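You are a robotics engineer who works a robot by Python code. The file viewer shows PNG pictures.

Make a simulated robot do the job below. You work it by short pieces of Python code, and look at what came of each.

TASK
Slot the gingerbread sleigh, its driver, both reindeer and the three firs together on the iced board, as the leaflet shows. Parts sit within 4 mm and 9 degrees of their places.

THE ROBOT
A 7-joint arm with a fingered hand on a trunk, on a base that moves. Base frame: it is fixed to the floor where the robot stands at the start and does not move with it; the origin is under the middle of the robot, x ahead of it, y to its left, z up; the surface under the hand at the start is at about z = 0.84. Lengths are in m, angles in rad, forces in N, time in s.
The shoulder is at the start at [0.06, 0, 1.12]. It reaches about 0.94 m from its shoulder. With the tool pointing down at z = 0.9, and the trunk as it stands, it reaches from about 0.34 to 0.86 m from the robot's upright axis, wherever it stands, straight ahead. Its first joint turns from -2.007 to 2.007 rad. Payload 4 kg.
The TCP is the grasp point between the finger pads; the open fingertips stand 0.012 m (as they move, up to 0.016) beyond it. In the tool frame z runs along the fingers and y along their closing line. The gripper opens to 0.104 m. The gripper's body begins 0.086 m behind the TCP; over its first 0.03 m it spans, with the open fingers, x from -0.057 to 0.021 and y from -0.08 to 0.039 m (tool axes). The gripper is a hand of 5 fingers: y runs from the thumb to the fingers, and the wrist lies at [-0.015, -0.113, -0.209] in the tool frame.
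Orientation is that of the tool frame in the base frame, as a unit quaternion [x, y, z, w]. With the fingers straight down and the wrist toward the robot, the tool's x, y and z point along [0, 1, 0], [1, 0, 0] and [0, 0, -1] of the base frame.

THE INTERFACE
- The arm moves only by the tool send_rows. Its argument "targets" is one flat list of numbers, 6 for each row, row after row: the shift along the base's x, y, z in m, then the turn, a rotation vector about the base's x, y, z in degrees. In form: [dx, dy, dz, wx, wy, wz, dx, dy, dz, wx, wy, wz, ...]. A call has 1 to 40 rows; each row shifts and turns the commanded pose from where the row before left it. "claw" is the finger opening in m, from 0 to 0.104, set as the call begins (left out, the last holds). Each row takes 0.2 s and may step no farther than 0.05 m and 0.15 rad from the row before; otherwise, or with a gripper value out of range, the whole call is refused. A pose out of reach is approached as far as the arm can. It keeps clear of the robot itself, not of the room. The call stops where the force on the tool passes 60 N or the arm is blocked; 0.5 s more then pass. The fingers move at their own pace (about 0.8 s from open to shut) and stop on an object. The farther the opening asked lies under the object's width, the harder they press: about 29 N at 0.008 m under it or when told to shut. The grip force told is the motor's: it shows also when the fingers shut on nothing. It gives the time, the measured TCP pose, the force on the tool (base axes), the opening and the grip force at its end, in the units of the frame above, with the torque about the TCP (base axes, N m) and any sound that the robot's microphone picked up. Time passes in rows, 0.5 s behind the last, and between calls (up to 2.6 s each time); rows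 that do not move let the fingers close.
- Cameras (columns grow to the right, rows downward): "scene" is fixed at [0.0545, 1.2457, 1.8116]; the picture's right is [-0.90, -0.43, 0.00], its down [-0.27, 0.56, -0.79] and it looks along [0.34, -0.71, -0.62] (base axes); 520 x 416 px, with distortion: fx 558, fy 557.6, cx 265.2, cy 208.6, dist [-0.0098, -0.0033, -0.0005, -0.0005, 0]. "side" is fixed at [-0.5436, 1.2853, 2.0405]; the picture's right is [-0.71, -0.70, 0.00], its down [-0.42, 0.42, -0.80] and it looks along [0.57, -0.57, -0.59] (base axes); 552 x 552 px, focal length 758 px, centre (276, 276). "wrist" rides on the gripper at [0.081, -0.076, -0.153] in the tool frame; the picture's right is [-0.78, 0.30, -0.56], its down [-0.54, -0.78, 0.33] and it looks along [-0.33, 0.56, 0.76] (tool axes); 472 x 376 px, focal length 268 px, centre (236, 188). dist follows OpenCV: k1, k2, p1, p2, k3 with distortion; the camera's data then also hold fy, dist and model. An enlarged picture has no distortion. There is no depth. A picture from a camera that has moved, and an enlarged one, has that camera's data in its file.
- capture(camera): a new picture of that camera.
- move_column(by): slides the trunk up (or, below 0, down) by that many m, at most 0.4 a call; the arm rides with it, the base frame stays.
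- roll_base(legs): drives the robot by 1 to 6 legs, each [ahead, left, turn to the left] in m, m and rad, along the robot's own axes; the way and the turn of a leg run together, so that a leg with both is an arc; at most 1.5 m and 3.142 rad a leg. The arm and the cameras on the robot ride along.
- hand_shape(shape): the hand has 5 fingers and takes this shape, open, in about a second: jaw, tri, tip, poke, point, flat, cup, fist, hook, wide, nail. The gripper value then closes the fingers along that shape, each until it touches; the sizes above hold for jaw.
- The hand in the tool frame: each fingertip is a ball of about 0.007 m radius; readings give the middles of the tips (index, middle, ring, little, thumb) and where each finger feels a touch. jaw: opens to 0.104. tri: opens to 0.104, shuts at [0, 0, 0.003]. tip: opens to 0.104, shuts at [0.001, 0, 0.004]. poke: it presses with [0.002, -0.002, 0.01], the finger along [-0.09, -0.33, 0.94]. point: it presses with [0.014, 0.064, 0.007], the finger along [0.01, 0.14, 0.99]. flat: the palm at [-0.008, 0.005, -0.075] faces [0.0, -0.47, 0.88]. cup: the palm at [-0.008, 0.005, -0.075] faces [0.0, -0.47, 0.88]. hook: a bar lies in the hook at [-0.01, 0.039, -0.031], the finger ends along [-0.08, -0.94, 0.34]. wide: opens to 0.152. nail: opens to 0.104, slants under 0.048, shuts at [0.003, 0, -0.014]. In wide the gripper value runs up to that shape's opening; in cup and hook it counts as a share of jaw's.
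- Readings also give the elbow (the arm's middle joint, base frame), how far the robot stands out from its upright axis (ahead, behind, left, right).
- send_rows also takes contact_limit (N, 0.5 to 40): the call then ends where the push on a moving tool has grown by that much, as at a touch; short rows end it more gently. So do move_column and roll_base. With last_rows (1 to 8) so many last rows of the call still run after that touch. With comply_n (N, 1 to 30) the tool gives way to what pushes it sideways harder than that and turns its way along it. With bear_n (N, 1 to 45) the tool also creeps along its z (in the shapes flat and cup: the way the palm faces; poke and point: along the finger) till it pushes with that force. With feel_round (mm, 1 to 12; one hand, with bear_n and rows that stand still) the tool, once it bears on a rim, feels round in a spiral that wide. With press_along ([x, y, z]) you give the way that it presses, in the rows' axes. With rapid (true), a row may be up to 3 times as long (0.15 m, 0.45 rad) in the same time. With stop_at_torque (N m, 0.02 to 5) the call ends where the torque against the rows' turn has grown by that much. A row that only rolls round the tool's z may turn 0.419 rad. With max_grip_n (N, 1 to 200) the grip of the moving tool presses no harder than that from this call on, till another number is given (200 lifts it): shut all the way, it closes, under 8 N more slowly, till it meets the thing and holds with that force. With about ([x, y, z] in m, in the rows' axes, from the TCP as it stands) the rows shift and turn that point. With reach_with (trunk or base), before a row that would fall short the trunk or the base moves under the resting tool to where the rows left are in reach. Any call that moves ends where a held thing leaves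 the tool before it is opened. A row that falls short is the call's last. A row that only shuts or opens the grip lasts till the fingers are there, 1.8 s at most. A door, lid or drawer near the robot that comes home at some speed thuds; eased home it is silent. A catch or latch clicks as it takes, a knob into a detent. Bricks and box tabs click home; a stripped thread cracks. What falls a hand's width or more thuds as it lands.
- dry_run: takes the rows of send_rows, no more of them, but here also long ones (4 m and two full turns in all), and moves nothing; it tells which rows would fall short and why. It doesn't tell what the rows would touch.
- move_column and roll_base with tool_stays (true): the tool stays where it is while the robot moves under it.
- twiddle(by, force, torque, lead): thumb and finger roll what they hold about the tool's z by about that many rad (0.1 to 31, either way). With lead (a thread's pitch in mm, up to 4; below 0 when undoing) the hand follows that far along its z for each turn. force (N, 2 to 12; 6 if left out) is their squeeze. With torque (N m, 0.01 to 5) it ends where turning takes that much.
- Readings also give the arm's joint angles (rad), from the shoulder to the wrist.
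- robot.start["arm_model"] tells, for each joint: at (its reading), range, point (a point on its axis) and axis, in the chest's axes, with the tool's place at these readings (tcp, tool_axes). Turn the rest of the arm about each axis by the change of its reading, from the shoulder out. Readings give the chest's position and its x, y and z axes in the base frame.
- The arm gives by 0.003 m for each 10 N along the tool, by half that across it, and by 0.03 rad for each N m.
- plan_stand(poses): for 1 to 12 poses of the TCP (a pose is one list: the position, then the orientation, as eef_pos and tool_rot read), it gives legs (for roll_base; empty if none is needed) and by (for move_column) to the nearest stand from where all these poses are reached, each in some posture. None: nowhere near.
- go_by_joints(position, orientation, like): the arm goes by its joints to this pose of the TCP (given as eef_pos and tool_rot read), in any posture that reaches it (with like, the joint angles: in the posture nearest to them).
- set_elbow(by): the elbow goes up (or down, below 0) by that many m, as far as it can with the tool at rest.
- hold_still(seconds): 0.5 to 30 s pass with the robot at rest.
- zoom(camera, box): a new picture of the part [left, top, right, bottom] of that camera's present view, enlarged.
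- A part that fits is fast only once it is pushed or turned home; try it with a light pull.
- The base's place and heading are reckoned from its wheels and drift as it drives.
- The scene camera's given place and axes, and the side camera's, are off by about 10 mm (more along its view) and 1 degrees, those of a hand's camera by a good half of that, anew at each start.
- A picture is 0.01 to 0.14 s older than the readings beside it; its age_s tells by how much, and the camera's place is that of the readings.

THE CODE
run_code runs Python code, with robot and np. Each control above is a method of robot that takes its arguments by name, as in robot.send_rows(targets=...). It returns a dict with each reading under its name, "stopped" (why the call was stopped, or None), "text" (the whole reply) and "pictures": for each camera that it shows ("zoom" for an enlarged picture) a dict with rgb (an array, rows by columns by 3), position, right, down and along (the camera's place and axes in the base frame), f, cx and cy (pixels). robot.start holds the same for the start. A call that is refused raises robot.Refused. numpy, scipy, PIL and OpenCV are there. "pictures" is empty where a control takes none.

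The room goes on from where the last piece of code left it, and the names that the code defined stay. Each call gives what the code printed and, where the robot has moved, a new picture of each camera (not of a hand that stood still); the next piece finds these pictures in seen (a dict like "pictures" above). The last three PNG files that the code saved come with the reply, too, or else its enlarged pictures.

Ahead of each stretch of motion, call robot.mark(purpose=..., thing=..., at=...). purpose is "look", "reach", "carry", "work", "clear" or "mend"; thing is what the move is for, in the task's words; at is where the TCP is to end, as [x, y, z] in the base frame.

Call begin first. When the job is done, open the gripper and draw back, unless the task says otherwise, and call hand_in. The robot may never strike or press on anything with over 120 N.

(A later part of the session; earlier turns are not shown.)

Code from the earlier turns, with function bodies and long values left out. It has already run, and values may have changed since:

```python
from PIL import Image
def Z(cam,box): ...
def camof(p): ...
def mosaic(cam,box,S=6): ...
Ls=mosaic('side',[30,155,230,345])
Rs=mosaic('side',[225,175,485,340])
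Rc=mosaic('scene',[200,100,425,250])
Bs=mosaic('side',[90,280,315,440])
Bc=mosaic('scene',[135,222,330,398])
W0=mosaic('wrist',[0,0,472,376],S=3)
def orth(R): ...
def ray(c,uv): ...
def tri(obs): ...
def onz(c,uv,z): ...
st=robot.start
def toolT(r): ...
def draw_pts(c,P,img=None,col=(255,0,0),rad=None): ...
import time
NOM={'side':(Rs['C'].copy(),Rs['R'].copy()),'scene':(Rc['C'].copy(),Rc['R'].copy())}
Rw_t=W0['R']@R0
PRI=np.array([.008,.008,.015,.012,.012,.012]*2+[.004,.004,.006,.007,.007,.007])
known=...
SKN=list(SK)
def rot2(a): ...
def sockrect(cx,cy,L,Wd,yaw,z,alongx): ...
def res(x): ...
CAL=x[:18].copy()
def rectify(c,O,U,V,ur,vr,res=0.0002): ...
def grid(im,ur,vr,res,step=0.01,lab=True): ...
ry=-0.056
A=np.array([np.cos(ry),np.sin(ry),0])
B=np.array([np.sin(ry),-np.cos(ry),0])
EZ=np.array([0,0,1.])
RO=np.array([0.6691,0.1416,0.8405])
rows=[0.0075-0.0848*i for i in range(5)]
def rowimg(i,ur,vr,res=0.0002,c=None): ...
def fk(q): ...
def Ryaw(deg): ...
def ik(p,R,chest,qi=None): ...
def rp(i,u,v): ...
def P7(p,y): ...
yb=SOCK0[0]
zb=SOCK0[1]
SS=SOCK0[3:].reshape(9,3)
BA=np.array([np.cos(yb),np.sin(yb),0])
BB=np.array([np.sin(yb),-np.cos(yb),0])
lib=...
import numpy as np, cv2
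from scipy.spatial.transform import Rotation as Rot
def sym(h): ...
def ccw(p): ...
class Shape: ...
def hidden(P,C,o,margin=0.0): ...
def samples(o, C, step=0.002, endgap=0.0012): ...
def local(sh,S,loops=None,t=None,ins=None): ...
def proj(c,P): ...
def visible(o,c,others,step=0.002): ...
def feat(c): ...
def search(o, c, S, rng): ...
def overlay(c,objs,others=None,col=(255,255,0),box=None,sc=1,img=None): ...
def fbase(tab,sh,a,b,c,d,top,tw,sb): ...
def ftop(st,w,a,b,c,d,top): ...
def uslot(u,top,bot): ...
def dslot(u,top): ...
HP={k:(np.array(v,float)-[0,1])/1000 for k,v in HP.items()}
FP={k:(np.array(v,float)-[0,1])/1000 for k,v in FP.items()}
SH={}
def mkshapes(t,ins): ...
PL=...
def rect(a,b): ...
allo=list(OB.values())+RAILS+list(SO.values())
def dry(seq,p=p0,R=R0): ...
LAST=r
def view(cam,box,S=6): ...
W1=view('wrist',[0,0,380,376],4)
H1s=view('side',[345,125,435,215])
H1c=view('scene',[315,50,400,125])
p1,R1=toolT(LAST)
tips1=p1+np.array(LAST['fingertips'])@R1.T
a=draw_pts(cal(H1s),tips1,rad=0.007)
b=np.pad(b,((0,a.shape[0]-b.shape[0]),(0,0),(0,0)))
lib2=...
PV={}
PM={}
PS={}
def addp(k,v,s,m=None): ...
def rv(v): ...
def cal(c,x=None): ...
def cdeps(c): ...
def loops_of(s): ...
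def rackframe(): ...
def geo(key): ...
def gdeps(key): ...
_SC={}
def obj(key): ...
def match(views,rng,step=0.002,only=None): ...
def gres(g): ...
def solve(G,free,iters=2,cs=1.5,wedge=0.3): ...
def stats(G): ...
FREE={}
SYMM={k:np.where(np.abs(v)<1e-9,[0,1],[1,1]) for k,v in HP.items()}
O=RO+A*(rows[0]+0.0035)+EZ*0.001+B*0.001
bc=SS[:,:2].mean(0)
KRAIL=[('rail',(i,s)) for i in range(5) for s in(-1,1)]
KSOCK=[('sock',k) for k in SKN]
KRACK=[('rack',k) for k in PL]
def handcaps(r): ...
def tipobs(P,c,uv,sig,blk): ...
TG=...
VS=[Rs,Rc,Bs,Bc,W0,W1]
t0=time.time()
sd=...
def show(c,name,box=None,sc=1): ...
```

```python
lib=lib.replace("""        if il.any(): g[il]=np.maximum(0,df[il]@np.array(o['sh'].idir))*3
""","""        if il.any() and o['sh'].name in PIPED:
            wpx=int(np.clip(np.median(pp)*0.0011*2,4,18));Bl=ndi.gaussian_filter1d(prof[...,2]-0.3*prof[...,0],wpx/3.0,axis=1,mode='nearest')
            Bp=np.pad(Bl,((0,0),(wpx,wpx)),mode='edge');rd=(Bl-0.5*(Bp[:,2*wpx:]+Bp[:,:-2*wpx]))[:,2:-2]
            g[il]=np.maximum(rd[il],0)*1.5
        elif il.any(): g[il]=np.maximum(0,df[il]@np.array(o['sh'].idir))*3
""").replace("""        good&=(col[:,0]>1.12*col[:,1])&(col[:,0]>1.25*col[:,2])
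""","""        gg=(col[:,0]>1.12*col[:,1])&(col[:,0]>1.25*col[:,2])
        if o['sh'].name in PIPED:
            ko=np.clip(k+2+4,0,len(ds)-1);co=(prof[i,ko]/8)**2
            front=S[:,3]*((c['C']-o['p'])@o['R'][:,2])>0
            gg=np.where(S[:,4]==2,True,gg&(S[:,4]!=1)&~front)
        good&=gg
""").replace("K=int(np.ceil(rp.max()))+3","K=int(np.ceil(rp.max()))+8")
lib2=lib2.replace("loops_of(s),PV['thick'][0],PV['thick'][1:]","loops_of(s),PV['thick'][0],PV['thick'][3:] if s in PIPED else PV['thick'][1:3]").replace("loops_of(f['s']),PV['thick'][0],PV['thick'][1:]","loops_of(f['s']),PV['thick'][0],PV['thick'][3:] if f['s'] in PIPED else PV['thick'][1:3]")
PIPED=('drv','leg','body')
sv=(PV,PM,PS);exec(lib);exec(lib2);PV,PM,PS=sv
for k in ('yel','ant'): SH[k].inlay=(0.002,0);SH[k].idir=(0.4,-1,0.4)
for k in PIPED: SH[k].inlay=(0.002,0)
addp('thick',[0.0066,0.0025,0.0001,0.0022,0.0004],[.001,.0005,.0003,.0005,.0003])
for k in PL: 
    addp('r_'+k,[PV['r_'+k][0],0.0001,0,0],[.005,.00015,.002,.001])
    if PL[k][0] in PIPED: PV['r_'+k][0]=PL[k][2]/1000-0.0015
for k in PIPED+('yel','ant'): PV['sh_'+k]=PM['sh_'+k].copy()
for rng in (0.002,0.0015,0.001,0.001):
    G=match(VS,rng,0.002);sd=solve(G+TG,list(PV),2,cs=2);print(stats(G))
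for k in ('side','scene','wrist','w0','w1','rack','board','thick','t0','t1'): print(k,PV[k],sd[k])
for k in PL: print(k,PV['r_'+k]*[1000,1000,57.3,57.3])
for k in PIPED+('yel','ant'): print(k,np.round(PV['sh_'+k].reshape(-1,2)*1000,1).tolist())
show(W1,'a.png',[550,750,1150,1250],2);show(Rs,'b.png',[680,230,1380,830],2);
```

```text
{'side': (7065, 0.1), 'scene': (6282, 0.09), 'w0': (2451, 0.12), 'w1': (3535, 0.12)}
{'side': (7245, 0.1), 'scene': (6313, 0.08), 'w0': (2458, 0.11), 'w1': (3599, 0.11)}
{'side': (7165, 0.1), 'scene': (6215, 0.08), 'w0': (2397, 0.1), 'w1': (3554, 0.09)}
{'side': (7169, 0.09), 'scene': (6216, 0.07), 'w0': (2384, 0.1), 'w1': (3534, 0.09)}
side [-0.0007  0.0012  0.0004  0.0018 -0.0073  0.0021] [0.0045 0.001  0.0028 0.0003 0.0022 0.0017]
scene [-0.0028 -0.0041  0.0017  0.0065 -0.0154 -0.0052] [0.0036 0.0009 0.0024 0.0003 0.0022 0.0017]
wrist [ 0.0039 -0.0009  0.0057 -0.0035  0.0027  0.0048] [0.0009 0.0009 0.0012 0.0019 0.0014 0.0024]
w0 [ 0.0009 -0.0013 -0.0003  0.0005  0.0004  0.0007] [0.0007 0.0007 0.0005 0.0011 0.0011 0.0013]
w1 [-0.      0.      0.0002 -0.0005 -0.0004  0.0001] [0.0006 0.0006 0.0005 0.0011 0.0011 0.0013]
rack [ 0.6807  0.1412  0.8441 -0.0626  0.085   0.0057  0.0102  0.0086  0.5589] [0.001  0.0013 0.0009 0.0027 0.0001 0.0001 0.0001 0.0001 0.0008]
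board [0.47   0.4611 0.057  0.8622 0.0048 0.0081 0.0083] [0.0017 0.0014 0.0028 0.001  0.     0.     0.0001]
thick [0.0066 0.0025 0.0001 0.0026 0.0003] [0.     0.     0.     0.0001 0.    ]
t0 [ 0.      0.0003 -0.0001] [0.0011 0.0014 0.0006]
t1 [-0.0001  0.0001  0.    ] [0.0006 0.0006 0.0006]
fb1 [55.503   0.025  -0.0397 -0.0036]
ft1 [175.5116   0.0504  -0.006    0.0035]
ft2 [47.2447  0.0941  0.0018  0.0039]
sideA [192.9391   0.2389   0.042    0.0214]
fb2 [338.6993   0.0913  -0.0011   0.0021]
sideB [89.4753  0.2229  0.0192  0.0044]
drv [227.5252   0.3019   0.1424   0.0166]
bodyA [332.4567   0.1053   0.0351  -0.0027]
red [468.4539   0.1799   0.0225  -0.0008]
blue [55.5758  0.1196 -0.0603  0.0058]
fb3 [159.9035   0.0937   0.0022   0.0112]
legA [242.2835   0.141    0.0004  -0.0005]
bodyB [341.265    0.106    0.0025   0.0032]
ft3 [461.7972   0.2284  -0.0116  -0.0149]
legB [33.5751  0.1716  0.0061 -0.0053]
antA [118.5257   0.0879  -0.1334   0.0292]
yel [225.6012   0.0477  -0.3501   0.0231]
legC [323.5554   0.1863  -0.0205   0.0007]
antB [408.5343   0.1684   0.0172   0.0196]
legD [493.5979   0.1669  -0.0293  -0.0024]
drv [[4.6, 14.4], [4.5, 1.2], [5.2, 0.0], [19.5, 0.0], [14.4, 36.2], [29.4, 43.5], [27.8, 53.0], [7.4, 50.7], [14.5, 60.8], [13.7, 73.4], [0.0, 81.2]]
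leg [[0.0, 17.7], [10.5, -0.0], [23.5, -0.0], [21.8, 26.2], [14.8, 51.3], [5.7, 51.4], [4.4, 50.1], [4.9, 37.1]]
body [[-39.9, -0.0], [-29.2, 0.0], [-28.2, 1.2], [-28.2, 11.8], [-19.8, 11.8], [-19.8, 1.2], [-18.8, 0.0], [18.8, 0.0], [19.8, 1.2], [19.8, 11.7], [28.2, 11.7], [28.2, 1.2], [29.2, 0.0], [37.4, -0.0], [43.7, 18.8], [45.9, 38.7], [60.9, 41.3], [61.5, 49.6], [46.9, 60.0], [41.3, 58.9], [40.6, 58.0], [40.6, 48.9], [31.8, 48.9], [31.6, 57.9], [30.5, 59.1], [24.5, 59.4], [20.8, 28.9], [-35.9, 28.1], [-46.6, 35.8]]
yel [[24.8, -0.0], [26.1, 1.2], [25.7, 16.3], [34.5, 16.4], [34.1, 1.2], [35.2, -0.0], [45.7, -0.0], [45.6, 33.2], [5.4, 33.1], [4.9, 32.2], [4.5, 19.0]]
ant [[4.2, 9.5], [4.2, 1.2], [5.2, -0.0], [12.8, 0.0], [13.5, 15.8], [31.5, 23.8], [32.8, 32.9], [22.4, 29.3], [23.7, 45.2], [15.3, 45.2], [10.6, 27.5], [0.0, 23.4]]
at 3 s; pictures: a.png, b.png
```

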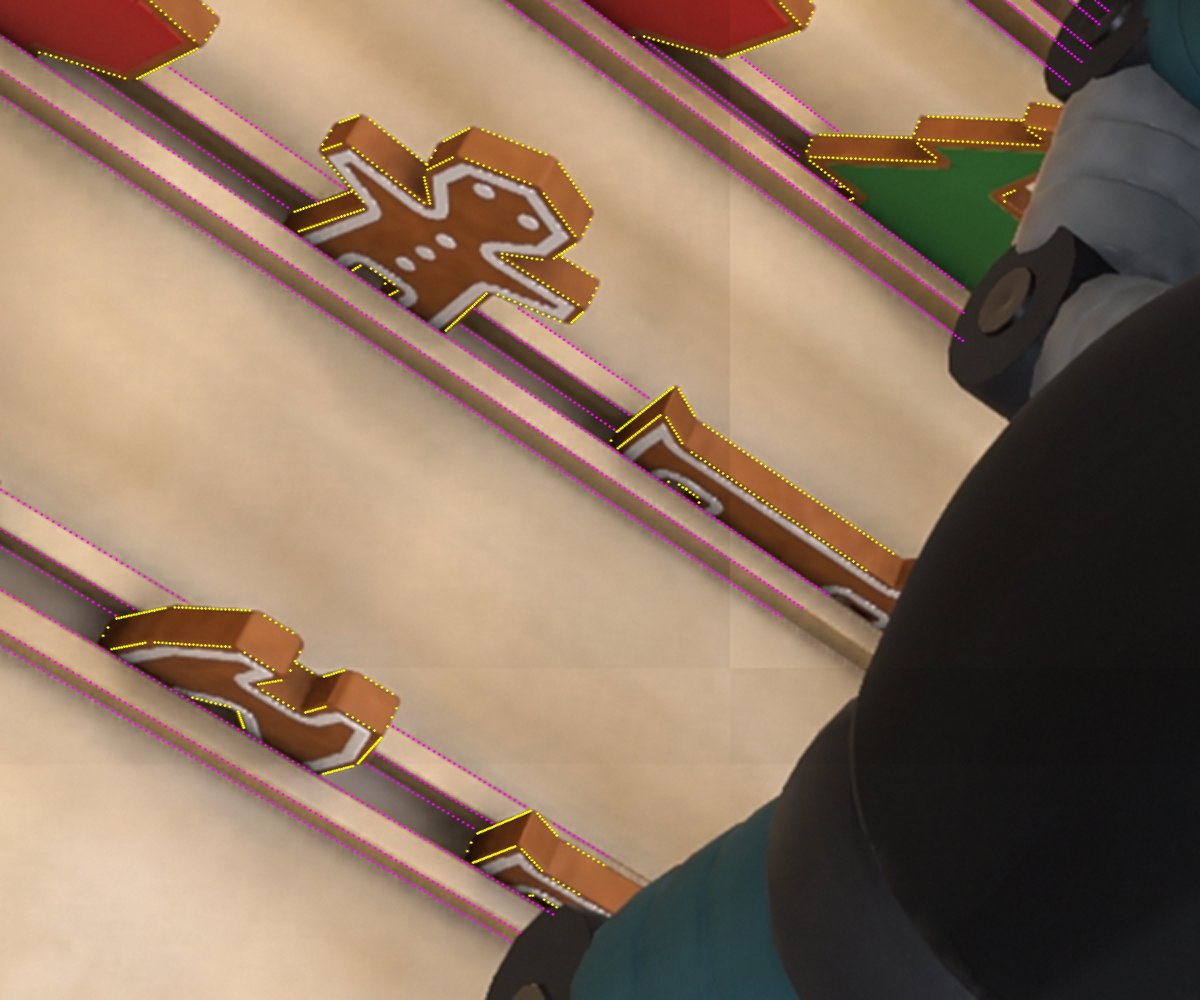

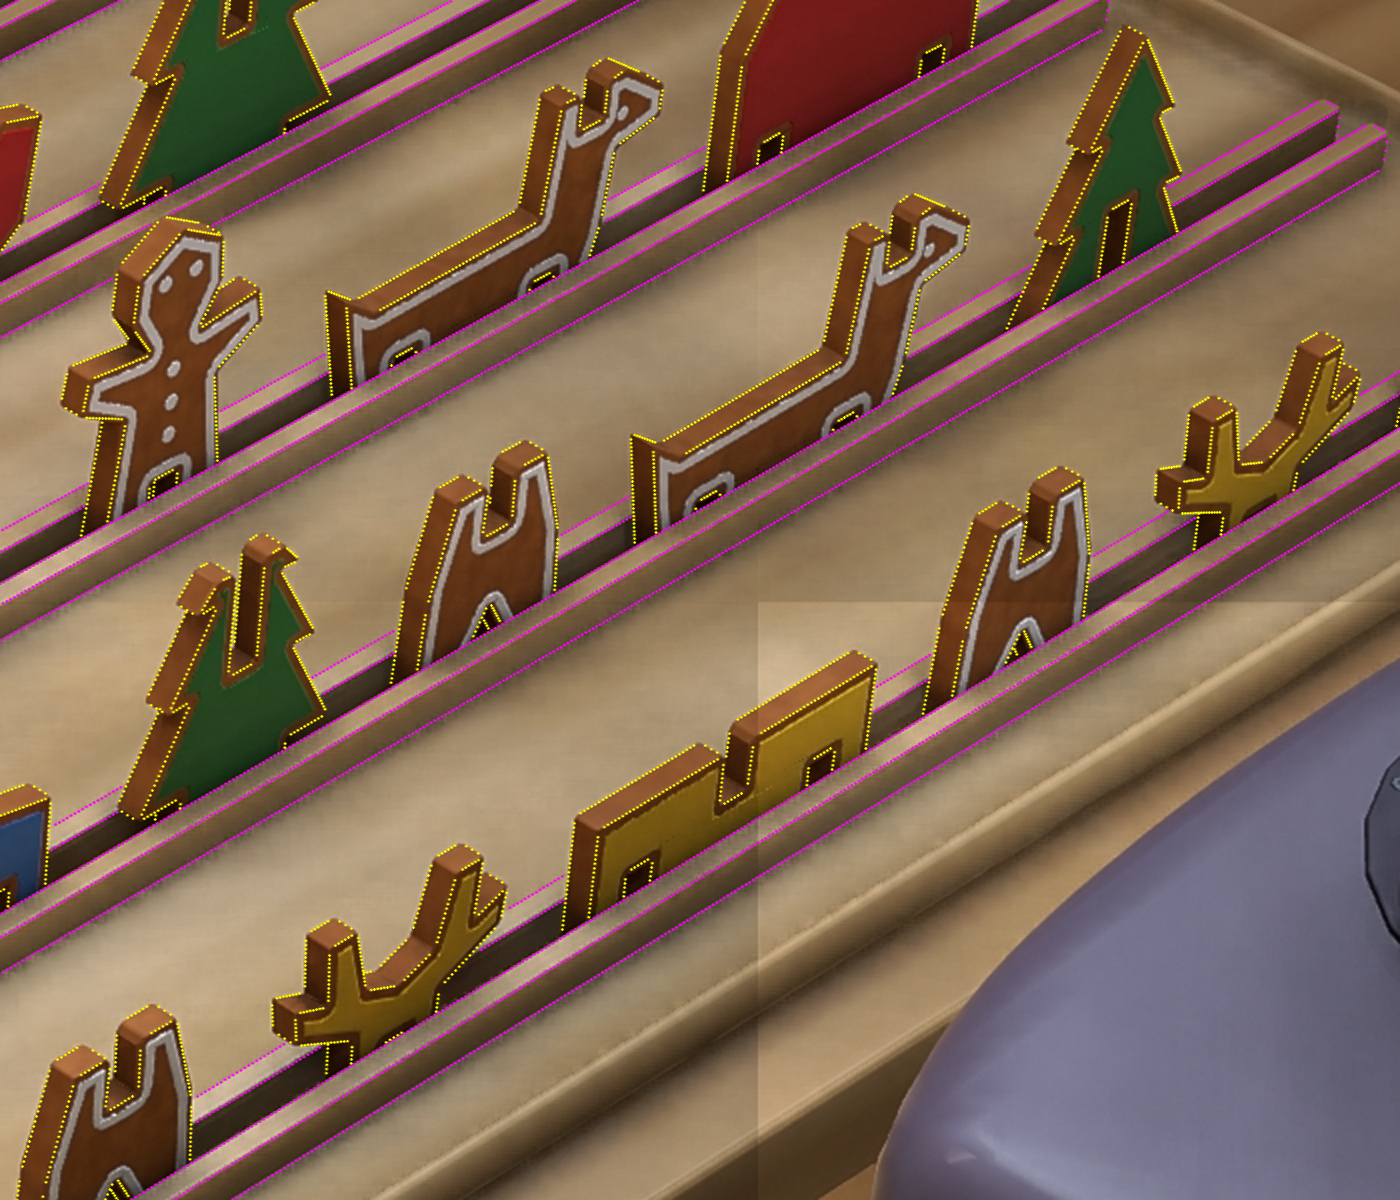

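```python
from scipy.spatial.transform import Slerp
CMD=[p1.copy(),R1.copy()];LOG=[]
def mkrows(wps,vmax=0.042,acc=0.014,blend=0.04,vend=0.004,start=None):
    s0=CMD if start is None else start
    P=[np.array(s0[0],float)]+[np.array(w[0],float) for w in wps];Rm=[s0[1]]+[w[1] for w in wps]
    rots=Rot.from_matrix(np.array(Rm));sl=Slerp(np.arange(len(P)),rots);L=[np.linalg.norm(P[i+1]-P[i]) for i in range(len(P)-1)]
    def lin(t): i=min(int(t),len(L)-1);return P[i]+(P[i+1]-P[i])*(t-i)
    ts=[];pts=[];t=0
    for i in range(1,len(P)-1):
        b=wps[i-1][2] if len(wps[i-1])>2 else blend
        fa=min(0.5 if i>1 else 0.9,b/max(L[i-1],1e-6));fb=min(0.5 if i<len(P)-2 else 0.9,b/max(L[i],1e-6))
        for x in np.linspace(t,i-fa,30): ts.append(x);pts.append(lin(x))
        a,c=lin(i-fa),lin(i+fb)
        for u in np.linspace(0,1,30): ts.append((1-u)**2*(i-fa)+2*u*(1-u)*i+u*u*(i+fb));pts.append((1-u)**2*a+2*u*(1-u)*P[i]+u*u*c)
        t=i+fb
    for x in np.linspace(t,len(L),30): ts.append(x);pts.append(lin(x))
    ts=np.clip(ts,0,len(L));pts=np.array(pts);rr=sl(ts)
    ds=np.maximum(np.linalg.norm(np.diff(pts,axis=0),axis=1),(rr[1:]*rr[:-1].inv()).magnitude()*0.32)+1e-9;s=np.r_[0,np.cumsum(ds)];T=s[-1]
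    n=1
    while True:
        k=np.arange(n);v=np.minimum(vmax,np.minimum(acc*(k+0.6),vend+acc*(n-1-k)))
        if v.sum()>=T: break
        n+=1
    sk=np.r_[0,np.cumsum(v)]*T/v.sum()
    pk=np.c_[[np.interp(sk,s,pts[:,j]) for j in range(3)]].T;rk=sl(np.clip(np.interp(sk,s,ts),0,len(L)))
    return np.c_[np.diff(pk,axis=0),np.degrees((rk[1:]*rk[:-1].inv()).as_rotvec())]
def send(rows,quiet=False,**kw):
    global LAST
    rows=np.array(rows,float).reshape(-1,6)
    r=robot.send_rows(targets=[float(a) for a in rows.ravel()],**kw);LAST=r
    for w in rows: CMD[0]=CMD[0]+w[:3];CMD[1]=Rot.from_rotvec(np.radians(w[3:])).as_matrix()@CMD[1]
    p,R=toolT(r);e=(p-CMD[0])*1000;er=np.degrees(Rot.from_matrix(R@CMD[1].T).as_rotvec())
    LOG.append((CMD[0].copy(),CMD[1].copy(),r['text']))
    if not quiet: print(len(rows),'rows t',r['clock'],'pos',p,'err mm',np.round(e,1),'deg',np.round(er,2),'F',r['ft_force'],'gap',r['finger_gap'],'grip',r['grip_force'],'stop',r['stopped'])
    extra=[l for l in r['text'].split('\n') if l.split(':')[0] not in('clock','eef_pos','tool_rot','ft_force','ft_torque','finger_gap','grip_force','shape','fingertips','joint angles','elbow','trunk travel left (down, up)','robot x, y, heading','stands out','chest position','chest axes')]
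    if extra: print('   ',extra)
    if r['stopped']: CMD[0]=p.copy();CMD[1]=R.copy()
    return r
def go(wps,vmax=0.042,acc=0.014,blend=0.04,vend=0.004,**kw): return send(mkrows(wps,vmax,acc,blend,vend),**kw)
GP={'fb1':(14,63)}
def grasp_pose(k):
    o=obj(('rack',k));u,v=GP[k];c=o['p']+o['R']@np.array([u,v,0])/1000
    R=Ryaw(np.degrees(PV['rack'][3]));return c-R@np.array([0.0005,0,0.0035]),R
gp,gR=grasp_pose('fb1');print(gp)
pre=gp+[0,0,0.06]
r=go([(pre+[0,0,0.05],gR,0.05),(pre,gR)],claw=0.034);print(r['text'])
```

```text
[0.6764 0.0714 0.9106]
12 rows t 6.5 pos [0.6757 0.0707 0.9699] err mm [-0.7 -0.7 -0.7] deg [-0.07  0.25  0.02] F [-0.1, -0.3, -0.5] gap 0.0334 grip 0.1 stop None
    ["joints allow a turn about the tool's z of: [1.92, -1.396]"]
clock: 6.5
eef_pos: [0.6757, 0.0707, 0.9699]
tool_rot: [0.729, 0.685, -0.002, -0.001]
ft_force: [-0.1, -0.3, -0.5]
ft_torque: [0.01, 0.02, 0.01]
finger_gap: 0.0334
grip_force: 0.1
shape: tip
fingertips: [[-0.0009, 0.024, 0.0034], [-0.0085, -0.0039, -0.0469], [-0.0247, -0.0073, -0.0548], [-0.0358, -0.0082, -0.0617], [-0.0006, -0.0251, 0.0032]]
joint angles: [0.023, 0.846, -0.279, 1.267, 0.6, 0.461, -0.543]
elbow: [0.2698, 0.1619, 1.3533]
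joints allow a turn about the tool's z of: [1.92, -1.396]
trunk travel left (down, up): [-0.7, 0.29]
robot x, y, heading: [-0.0496, 0.1674, 0.0]
stands out: [0.775, 0.276, 0.276, 0.276]
chest position: [-0.0475, 0.1689, 1.121]
chest axes: [[1.0, -0.0008, -0.002], [0.0008, 1.0, -0.0004], [0.002, 0.0004, 1.0]]
at 6 s; pictures: scene, wrist, side
```

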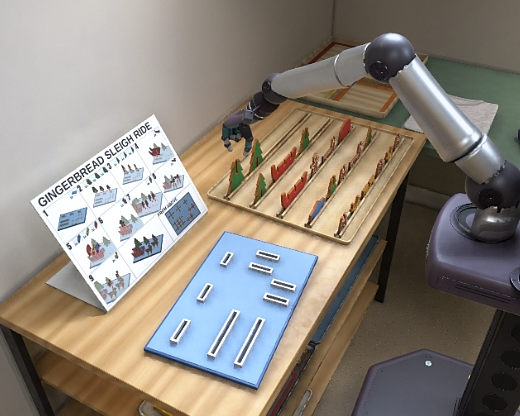

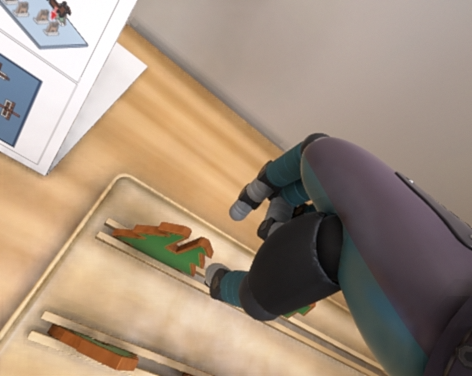

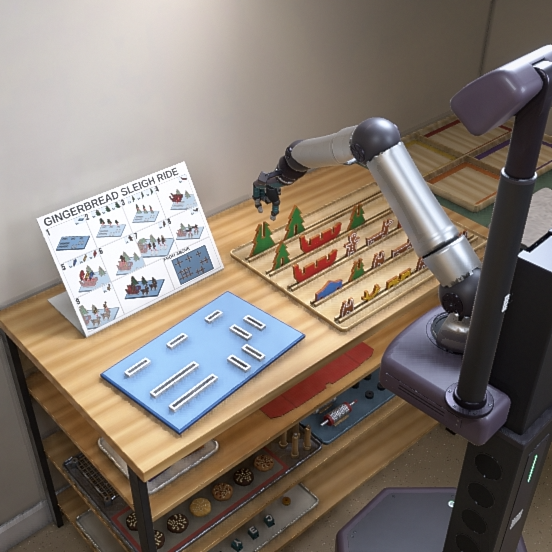

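```python
NW=[2]
def wview(box,S=4,keys=None):
    c=view('wrist',box,S);c['id']='w%d'%NW[0];NW[0]+=1;addp(c['id'],np.zeros(6),[.0006]*3+[.0015]*3);c['caps']=handcaps(LAST);c['keys']=keys;c['r']=LAST;return c
def around(cam,P,half):
    base=dict(cam=cam,f=robot.start['pictures'][cam]['f'],cx=robot.start['pictures'][cam]['cx'],cy=robot.start['pictures'][cam]['cy'])
    q=proj(cal(base),P);lo=q.min(0)-half;hi=q.max(0)+half
    c=view(cam,[int(max(0,lo[0])),int(max(0,lo[1])),int(hi[0]),int(hi[1])]);c['caps']=handcaps(LAST);return c
W2=wview([10,190,330,376],4,KRAIL+KRACK)
p2,R2=toolT(LAST);tips2=p2+np.array(LAST['fingertips'])@R2.T
print(R2.T@(W2['C']-p2))
H2s=around('side',p2+[0,0,0.01],38);H2c=around('scene',p2+[0,0,0.01],32)
for rng in (0.004,0.002,0.001):
    G2=match([W2],rng);solve(G2,['w2'],3,cs=3);print(stats(G2),PV['w2'])
a=draw_pts(cal(H2s),tips2,rad=0.007);b=draw_pts(cal(H2c),tips2,rad=0.007)
def hcat(ims):
    h=max(i.shape[0] for i in ims);return np.hstack([np.pad(i,((0,h-i.shape[0]),(0,0),(0,0))) for i in ims])
Image.fromarray(cv2.resize(hcat([a,b]),None,fx=2,fy=2,interpolation=cv2.INTER_CUBIC)).save('a.png')
Image.fromarray(draw_pts(cal(W2),tips2,img=overlay(cal(W2),[obj(k) for k in W2['keys']]),rad=0.007)).save('b.png')
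print(proj(cal(H2s),tips2[[0,4]])*2,proj(cal(H2c),tips2[[0,4]])*2+[a.shape[1]*2,0],proj(cal(W2),tips2[[0,4]]))
```

```text
[ 0.0808 -0.0763 -0.1533]
{'w2': (507, 0.09)} [-0.0006  0.0005  0.0003  0.0018 -0.     -0.0004]
{'w2': (549, 0.09)} [-0.0007  0.0005  0.0004  0.002  -0.0001 -0.0006]
{'w2': (570, 0.08)} [-0.0007  0.0005  0.0004  0.0019 -0.0001 -0.0005]
[[399.1709 472.8604]
 [544.3532 559.7872]] [[1222.8501  418.715 ]
 [1403.7605  472.6283]] [[917.9704  96.5504]
 [826.0523 352.368 ]]
at 6 s; pictures: a.png, b.png
```

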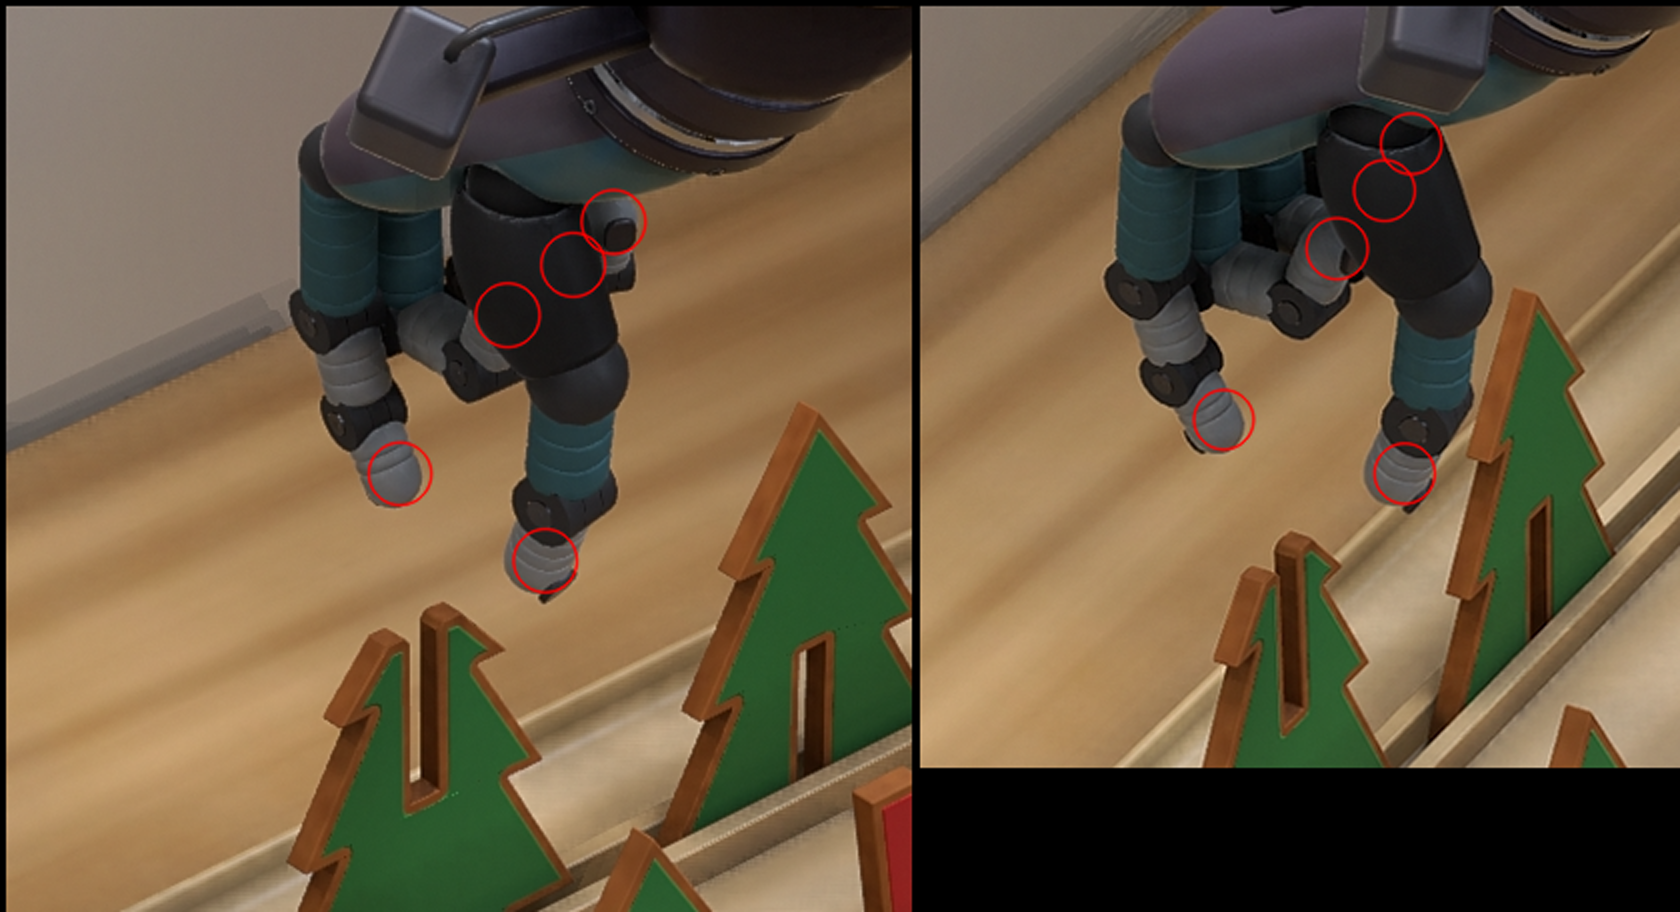

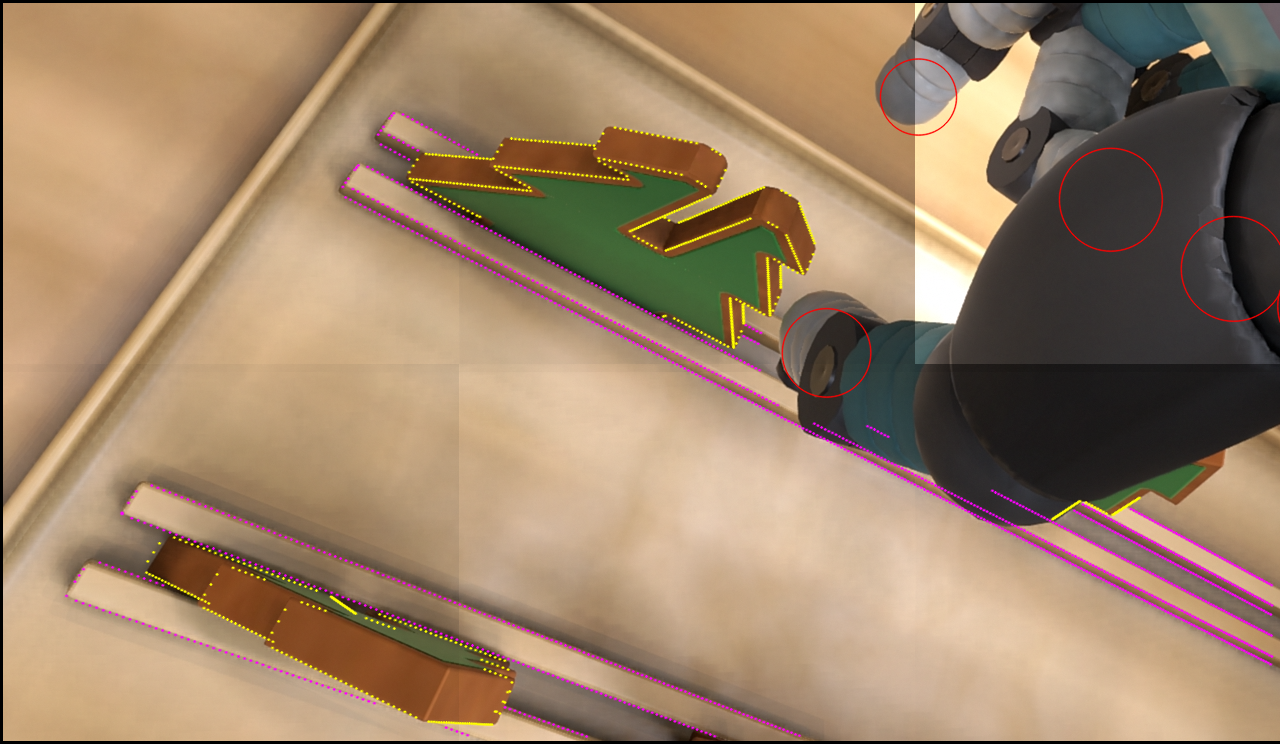

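```python
addp('t2',np.zeros(3),.0006)
TG+=[tipobs(tips2[0],H2s,np.array([393,476])/2,1.5,'t2'),tipobs(tips2[4],H2s,np.array([539,558])/2,1.5,'t2'),tipobs(tips2[0],H2c,np.array([1215-a.shape[1]*2,423])/2,1.5,'t2'),tipobs(tips2[4],H2c,np.array([1398-a.shape[1]*2,472])/2,1.5,'t2'),
 tipobs(tips2[0],W2,np.array([911,90]),5,'t2'),tipobs(tips2[4],W2,np.array([826,339]),7,'t2')]
VS.append(W2);G=G+G2
sd=solve(G+TG,list(PV),3,cs=2);print(stats(G))
for k in ('side','scene','wrist','w0','w1','w2','rack','board','t0','t1','t2'): print(k,PV[k],sd[k])
gp,gR=grasp_pose('fb1');print(gp)
r=go([(gp,gR)],vmax=0.025)
r=send([[0]*6],claw=0.0,max_grip_n=12);print(r['text'])
```

```text
{'side': (7169, 0.1), 'scene': (6216, 0.07), 'w0': (2384, 0.1), 'w1': (3534, 0.09), 'w2': (570, 0.07)}
side [-0.0027  0.0009  0.0009  0.0019 -0.0086  0.0011] [0.003  0.0008 0.0023 0.0003 0.0014 0.0011]
scene [-0.0043 -0.0045  0.0023  0.0065 -0.0167 -0.0062] [0.0024 0.0007 0.0019 0.0003 0.0014 0.0011]
wrist [ 0.004  -0.0003  0.0052 -0.0027  0.0027  0.003 ] [0.0007 0.0007 0.001  0.0014 0.0011 0.0016]
w0 [ 0.0009 -0.0014 -0.0004 -0.      0.0004  0.0009] [0.0006 0.0005 0.0004 0.0009 0.001  0.001 ]
w1 [ 0.0002  0.      0.0001 -0.0011 -0.0004  0.0003] [0.0005 0.0005 0.0004 0.0009 0.0009 0.001 ]
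w2 [-0.0003  0.      0.0003  0.0011 -0.     -0.0003] [0.0005 0.0005 0.0004 0.001  0.001  0.001 ]
rack [ 0.6804  0.1405  0.8442 -0.0643  0.085   0.0057  0.0102  0.0086  0.5588] [0.0007 0.0008 0.0007 0.0018 0.0001 0.     0.0001 0.0001 0.0007]
board [0.4702 0.4606 0.0554 0.8624 0.0048 0.0081 0.0083] [0.0012 0.0011 0.0019 0.0007 0.     0.     0.0001]
t0 [-0.0007 -0.0001 -0.0001] [0.001  0.0014 0.0006]
t1 [-0.0005 -0.0002  0.0001] [0.0005 0.0005 0.0005]
t2 [ 0.0005  0.0002 -0.    ] [0.0005 0.0005 0.0005]
[0.676  0.0706 0.9107]
5 rows t 7.9 pos [0.6752 0.0698 0.9107] err mm [-0.8 -0.8 -0. ] deg [-0.07  0.25  0.12] F [0.1, -0.1, 0.5] gap 0.0334 grip 0.1 stop None
    ["joints allow a turn about the tool's z of: [1.92, -1.396]"]
1 rows t 9.9 pos [0.6754 0.0698 0.9107] err mm [-0.6 -0.8 -0. ] deg [-0.08  0.08  0.12] F [0.4, -0.2, 0.4] gap 0.0021 grip 11.5 stop None
    ['mean force: [0.06, 0.15, -0.1]', 'touch: [[0.0013, 0.0014, 0.0039], -, -, -, [-0.0002, -0.0062, 0.0029]]', "joints allow a turn about the tool's z of: [1.92, -1.396]"]
clock: 9.9
eef_pos: [0.6754, 0.0698, 0.9107]
tool_rot: [0.729, 0.685, -0.001, 0.0]
ft_force: [0.4, -0.2, 0.4]
mean force: [0.06, 0.15, -0.1]
ft_torque: [0.0, -0.01, 0.0]
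finger_gap: 0.0021
grip_force: 11.5
shape: tip
fingertips: [[0.001, 0.0054, 0.0038], [-0.0092, -0.0043, -0.0537], [-0.0238, -0.0069, -0.0612], [-0.0365, -0.0077, -0.0674], [0.0001, -0.0119, 0.0027]]
touch: [[0.0013, 0.0014, 0.0039], -, -, -, [-0.0002, -0.0062, 0.0029]]
joint angles: [0.077, 0.934, -0.19, 1.286, 0.628, 0.34, -0.613]
elbow: [0.2894, 0.1493, 1.3289]
joints allow a turn about the tool's z of: [1.92, -1.396]
trunk travel left (down, up): [-0.7, 0.29]
robot x, y, heading: [-0.0496, 0.1674, 0.0]
stands out: [0.768, 0.276, 0.276, 0.276]
chest position: [-0.0474, 0.1689, 1.121]
chest axes: [[1.0, -0.0008, -0.0021], [0.0008, 1.0, -0.0003], [0.0021, 0.0003, 1.0]]
at 10 s; pictures: scene, wrist, side
```

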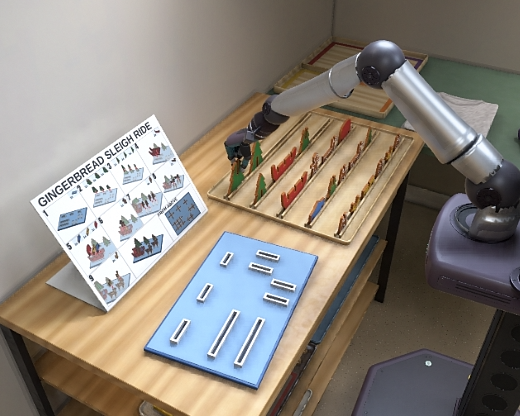

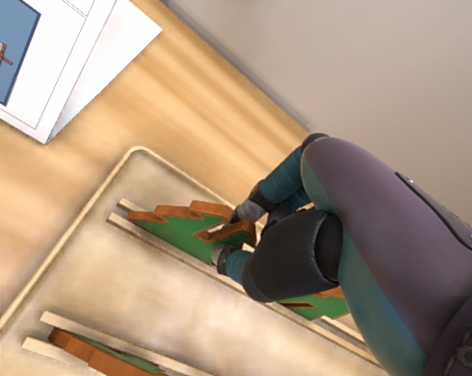

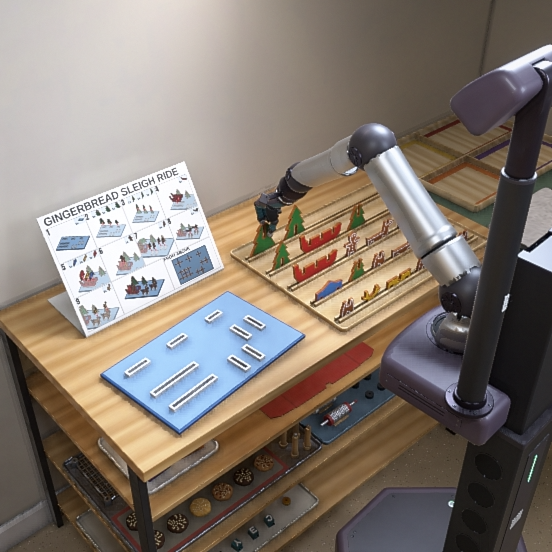

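```python
INRACK=set(PL);PLACED=[]
def setfree(k,R,p,sp=0.003,sr=0.05):
    FREE[k]=dict(s=PL[k][0],R=R.copy(),p=np.array(p,float).copy());addp(k,np.zeros(6),[sp]*3+[sr]*3)
def pose(k):
    R,p=geo(('free',k))[:2];return R,p
def corners(k):
    o=obj(('free',k));l=o['sh'].loops[0];return np.c_[l,np.zeros(len(l))]@o['R'].T+o['p']
def wbox(P,m=18):
    cw=LAST['pictures'].get('wrist') if LAST.get('pictures') else None
    p,R=toolT(LAST);c=dict(cam='wrist',C0=p+R@np.array([0.081,-0.0765,-0.153]),R0=Rw_t@R.T,f=268.5,cx=236,cy=188)
    q=proj(cal(c),P);lo=np.clip(q.min(0)-m,0,[400,300]);hi=np.clip(q.max(0)+m,[60,60],[472,376]);return [int(lo[0]),int(lo[1]),int(hi[0]),int(hi[1])]
def snap(P,keys,wm=30,fm=10,wrist=True):
    vs=[]
    if wrist: vs.append(wview(wbox(P,wm),4,keys))
    for cam in('side','scene'):
        c=around(cam,P,fm);c['keys']=keys;vs.append(c)
    return vs
def fit(vs,free,rngs=(0.004,0.0025,0.0015,0.001,0.001),only=None):
    fr=list(free)+[c['id'] for c in vs if 'id' in c]
    for rng in rngs:
        Gm=match(vs,rng,0.0015,only);sd=solve(Gm,fr,3,cs=max(1.5,rng*1500))
    return Gm,sd
def showv(vs,name='a.png',H=700,keys=None,raw=False):
    ims=[]
    for c in vs:
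        sc=H/c['img'].shape[0];sc=min(sc,900/c['img'].shape[1]);objs=[obj(k) for k in c['keys']]
        ims.append(cv2.resize(c['img'],None,fx=sc,fy=sc,interpolation=cv2.INTER_CUBIC) if raw else overlay(cal(c),[o for o in objs if o['sh'].kind!='rail'],objs,sc=sc))
    Image.fromarray(hcat(ims)).save(name)
def relerr(R,p,Rt,pt):
    return np.round((p-pt)@Rt*1000,2),np.round(np.degrees(Rot.from_matrix(Rt.T@R).as_rotvec()),2)
def pcount(Gm,k): return {g['c'].get('id',g['c']['cam']):(len(g['S']),round(float(np.median(np.abs(gres(g)*g['sig']/g['pp'])))*1000,2)) for g in Gm if g.get('key')==('free',k)}
k='fb1';o=obj(('rack',k));INRACK.discard(k);setfree(k,o['R'],o['p'])
vs=snap(corners(k),KRAIL+[('rack',j) for j in INRACK]+[('free',k)])
Gm,sd=fit(vs,[k]);print(pcount(Gm,k),relerr(*pose(k),o['R'],o['p']),sd[k],PV[vs[0]['id']])
showv(vs)
```

```text
{'w3': (320, 0.07), 'side': (400, 0.1), 'scene': (332, 0.07)} (array([0.39, 0.2 , 0.12]), array([2.24, 0.2 , 0.32])) [0.0001 0.0001 0.0001 0.0013 0.0011 0.0013] [ 0.0016 -0.0004 -0.0006 -0.0004 -0.0014  0.0005]
at 10 s; pictures: a.png
```

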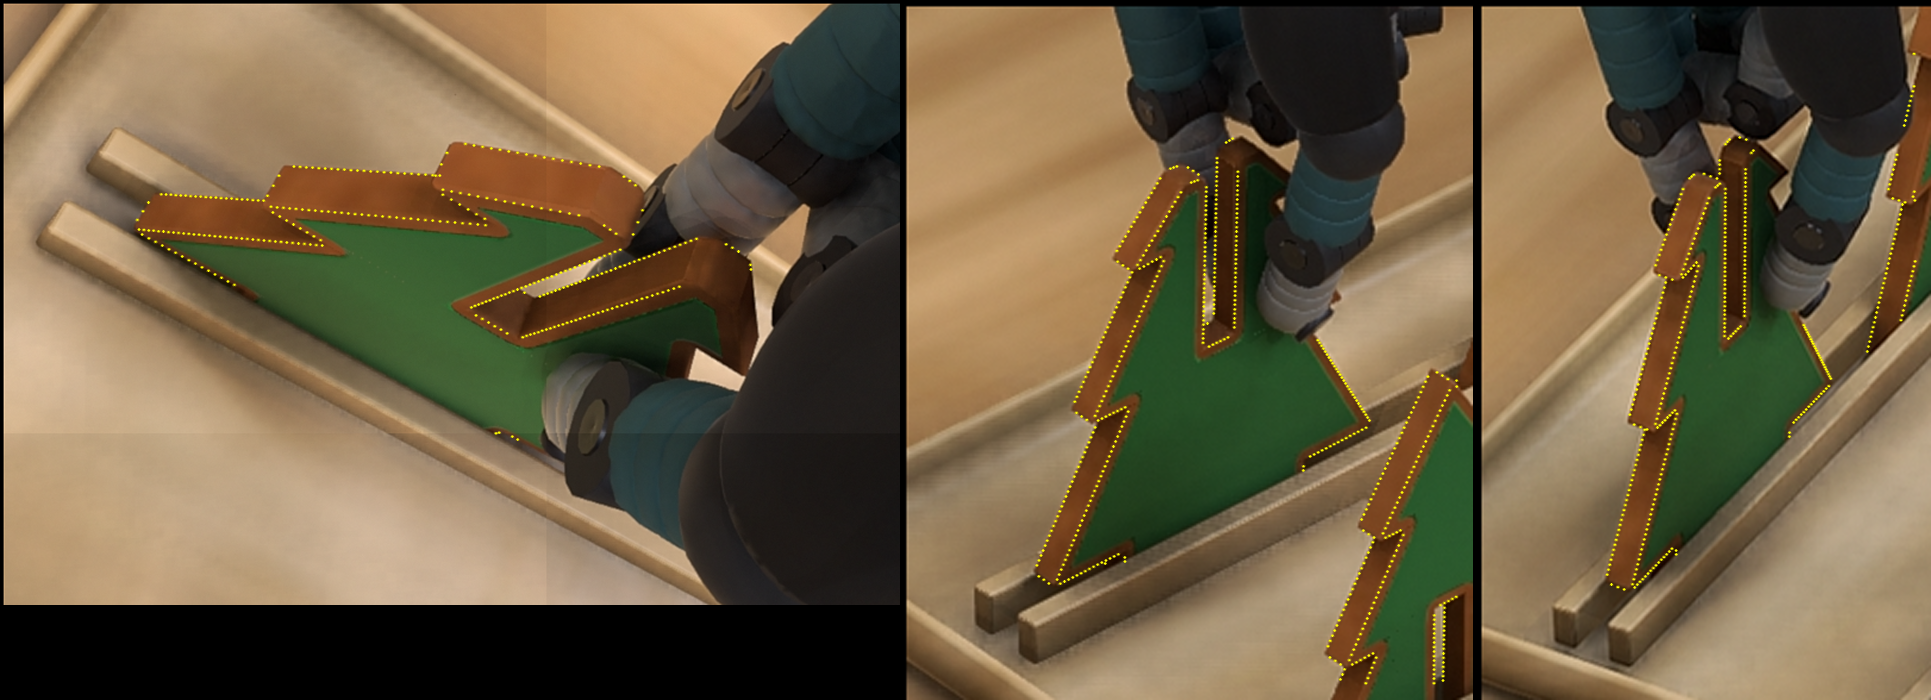

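```python
Ls['cache']={}
print('leaflet foot',onz(cal(Ls),(338,1089),0.841),onz(cal(Ls),(1164,679),0.841))
def sock_target(s):
    R,p=geo(('sock',s))[:2];u=R[:,0].copy()
    return np.c_[u,EZ,np.cross(u,EZ)],np.array([p[0],p[1],PV['board'][3]])
def tool_for(k,Rt,pt):
    # commanded pose that brings the held part (measured at the present command) to Rt,pt
    R,p=pose(k);D=Rt@R.T;return pt+D@(CMD[0]-p),D@CMD[1]
def carry(k,wps,**kw):
    R,p=pose(k);c0=[CMD[0].copy(),CMD[1].copy()];r=go(wps,**kw);D=CMD[1]@c0[1].T
    setfree(k,D@R,CMD[0]+D@(p-c0[0]));return r
Rt,pt=sock_target('F1');print(pt)
tp,tR=tool_for(k,Rt,pt+[0,0,0.008]);print(tp)
robot.mark(purpose='carry',thing='large fir, lower half',at=[float(a) for a in tp-[0,0,0.018]])
r=carry(k,[(CMD[0]+[0,0,0.075],CMD[1],0.045),(tp+[0,0,0.05],tR,0.04),(tp,tR)])
```

```text
leaflet foot [0.7335 0.622  0.841 ] [0.7058 0.2027 0.841 ]
[0.5442 0.6114 0.8624]
[0.5477 0.5971 0.9366]
19 rows t 14.8 pos [0.546  0.5972 0.9384] err mm [-1.7  0.1  1.8] deg [ 0.06  0.04 -0.05] F [-0.1, 0.7, -1.4] gap 0.002 grip 12.6 stop None
    ['touch: [[0.002, 0.0021, 0.0041], -, -, -, [0.0004, -0.0047, 0.0031]]', "joints allow a turn about the tool's z of: [1.047, -1.92]"]
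at 15 s; pictures: scene, wrist, side
```

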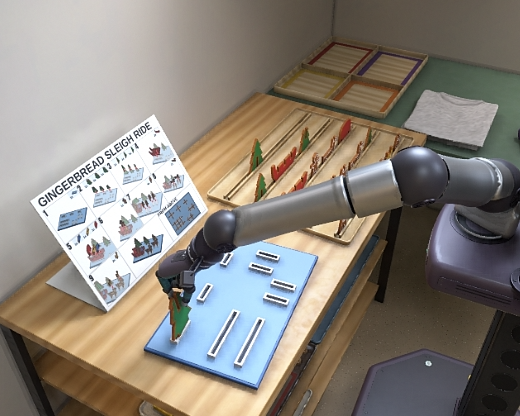

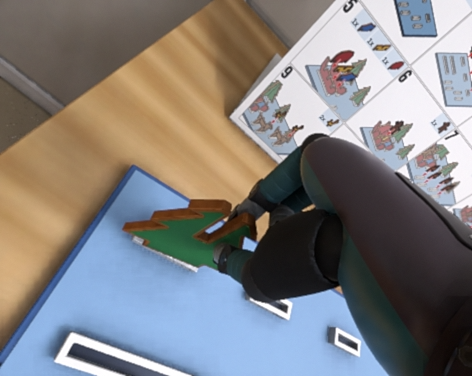

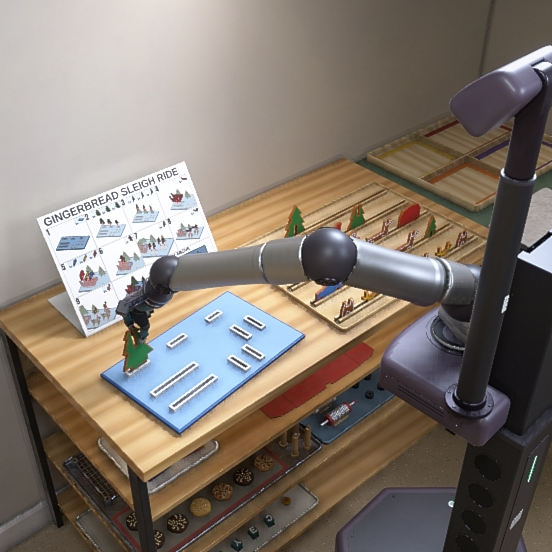

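```python
print(LAST['elbow'],LAST['joint angles'],LAST['fingertips'])
def boardkeys(): return KSOCK+[('free',j) for j in PLACED]
vs=snap(np.vstack([corners(k),pt]),boardkeys()+[('free',k)],wm=110)
Gm,sd=fit(vs,[k],rngs=(0.006,0.004,0.0025,0.0015,0.001,0.001));print(pcount(Gm,k),relerr(*pose(k),Rt,pt),sd[k],PV[vs[0]['id']],stats(Gm))
showv(vs)
```

```text
[0.1398, 0.4479, 1.286] [-1.133, 1.084, -0.766, 1.127, 0.405, 0.63, 0.546] [[0.0024, 0.0061, 0.0036], [-0.0098, -0.0015, -0.0578], [-0.0254, -0.0042, -0.0658], [-0.0368, -0.0059, -0.071], [0.0, -0.0102, 0.0023]]
{'w4': (353, 0.07), 'side': (540, 0.13), 'scene': (484, 0.1)} (array([1.29, 9.19, 6.66]), array([-6.1 ,  4.45,  1.66])) [0.0001 0.0001 0.0001 0.0008 0.0008 0.0009] [ 0.0015 -0.002   0.      0.0013 -0.0002  0.0014] {'w4': (792, 0.07), 'side': (620, 0.13), 'scene': (579, 0.1)}
at 15 s; pictures: a.png
```

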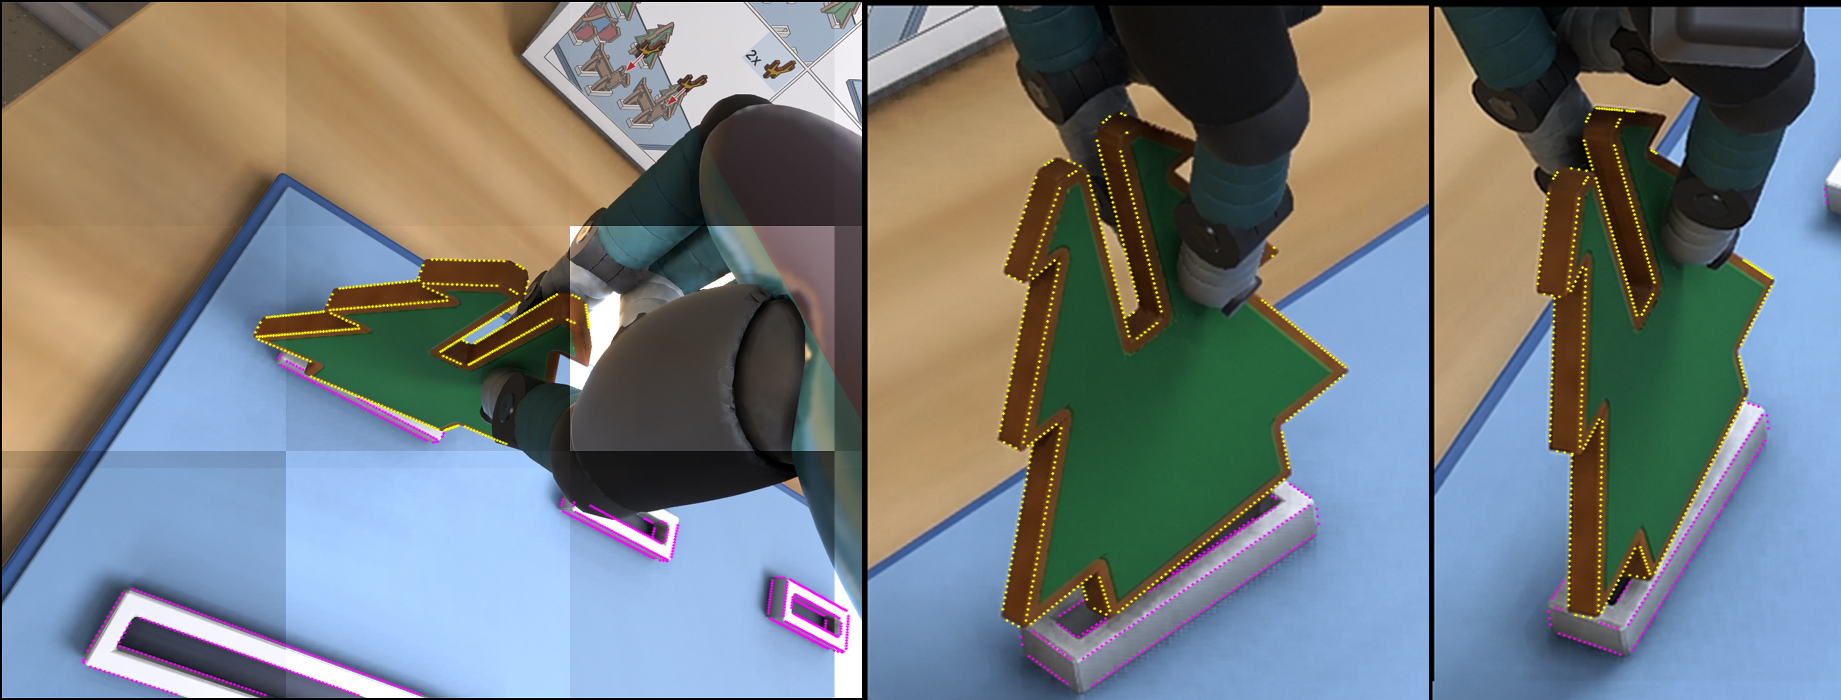

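```python
def inhand(k):
    R,p=pose(k);return np.round((p-CMD[0])@CMD[1]*1000,1),np.round(np.degrees(Rot.from_matrix(CMD[1].T@R@np.array([[-1,0,0],[0,0,-1],[0,-1,0]]).T).as_rotvec()),2)
print(inhand(k))
GX=[g for g in Gm if g['key'][0]=='sock' and 'id' in g['c']]
tp,tR=tool_for(k,Rt,pt+[0,0,0.003])
r=carry(k,[(tp,tR)],vmax=0.016,acc=0.01)
vs=snap(np.vstack([corners(k),pt]),boardkeys()+[('free',k)],wm=80)
Gm,sd=fit(vs,[k]);print(pcount(Gm,k),relerr(*pose(k),Rt,pt),PV[vs[0]['id']],inhand(k),LAST['fingertips'])
showv(vs)
```

```text
(array([12.8, -6.8, 65.4]), array([ 3.89, -2.08, -4.6 ]))
5 rows t 16.2 pos [0.5446 0.5958 0.9329] err mm [-1.8 -0.2  2.4] deg [-0.32  0.19 -0.12] F [-0.2, 0.2, -0.8] gap 0.002 grip 12.0 stop None
    ['touch: [[0.0022, 0.0018, 0.0041], -, -, -, [0.0013, -0.0051, 0.0026]]', "joints allow a turn about the tool's z of: [1.047, -2.269]"]
{'w5': (409, 0.07), 'side': (532, 0.13), 'scene': (438, 0.11)} (array([0.46, 2.95, 1.04]), array([-0.32, -0.03,  0.37])) [ 0.001  -0.0012 -0.0009 -0.0006  0.      0.0007] (array([12.3, -7.8, 65.3]), array([ 4.19, -2.46, -4.58])) [[0.0024, 0.0061, 0.0036], [-0.0098, -0.0015, -0.0578], [-0.0254, -0.0042, -0.0658], [-0.0368, -0.0059, -0.071], [0.0, -0.0102, 0.0023]]
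at 16 s; pictures: scene, wrist, side, a.png
```

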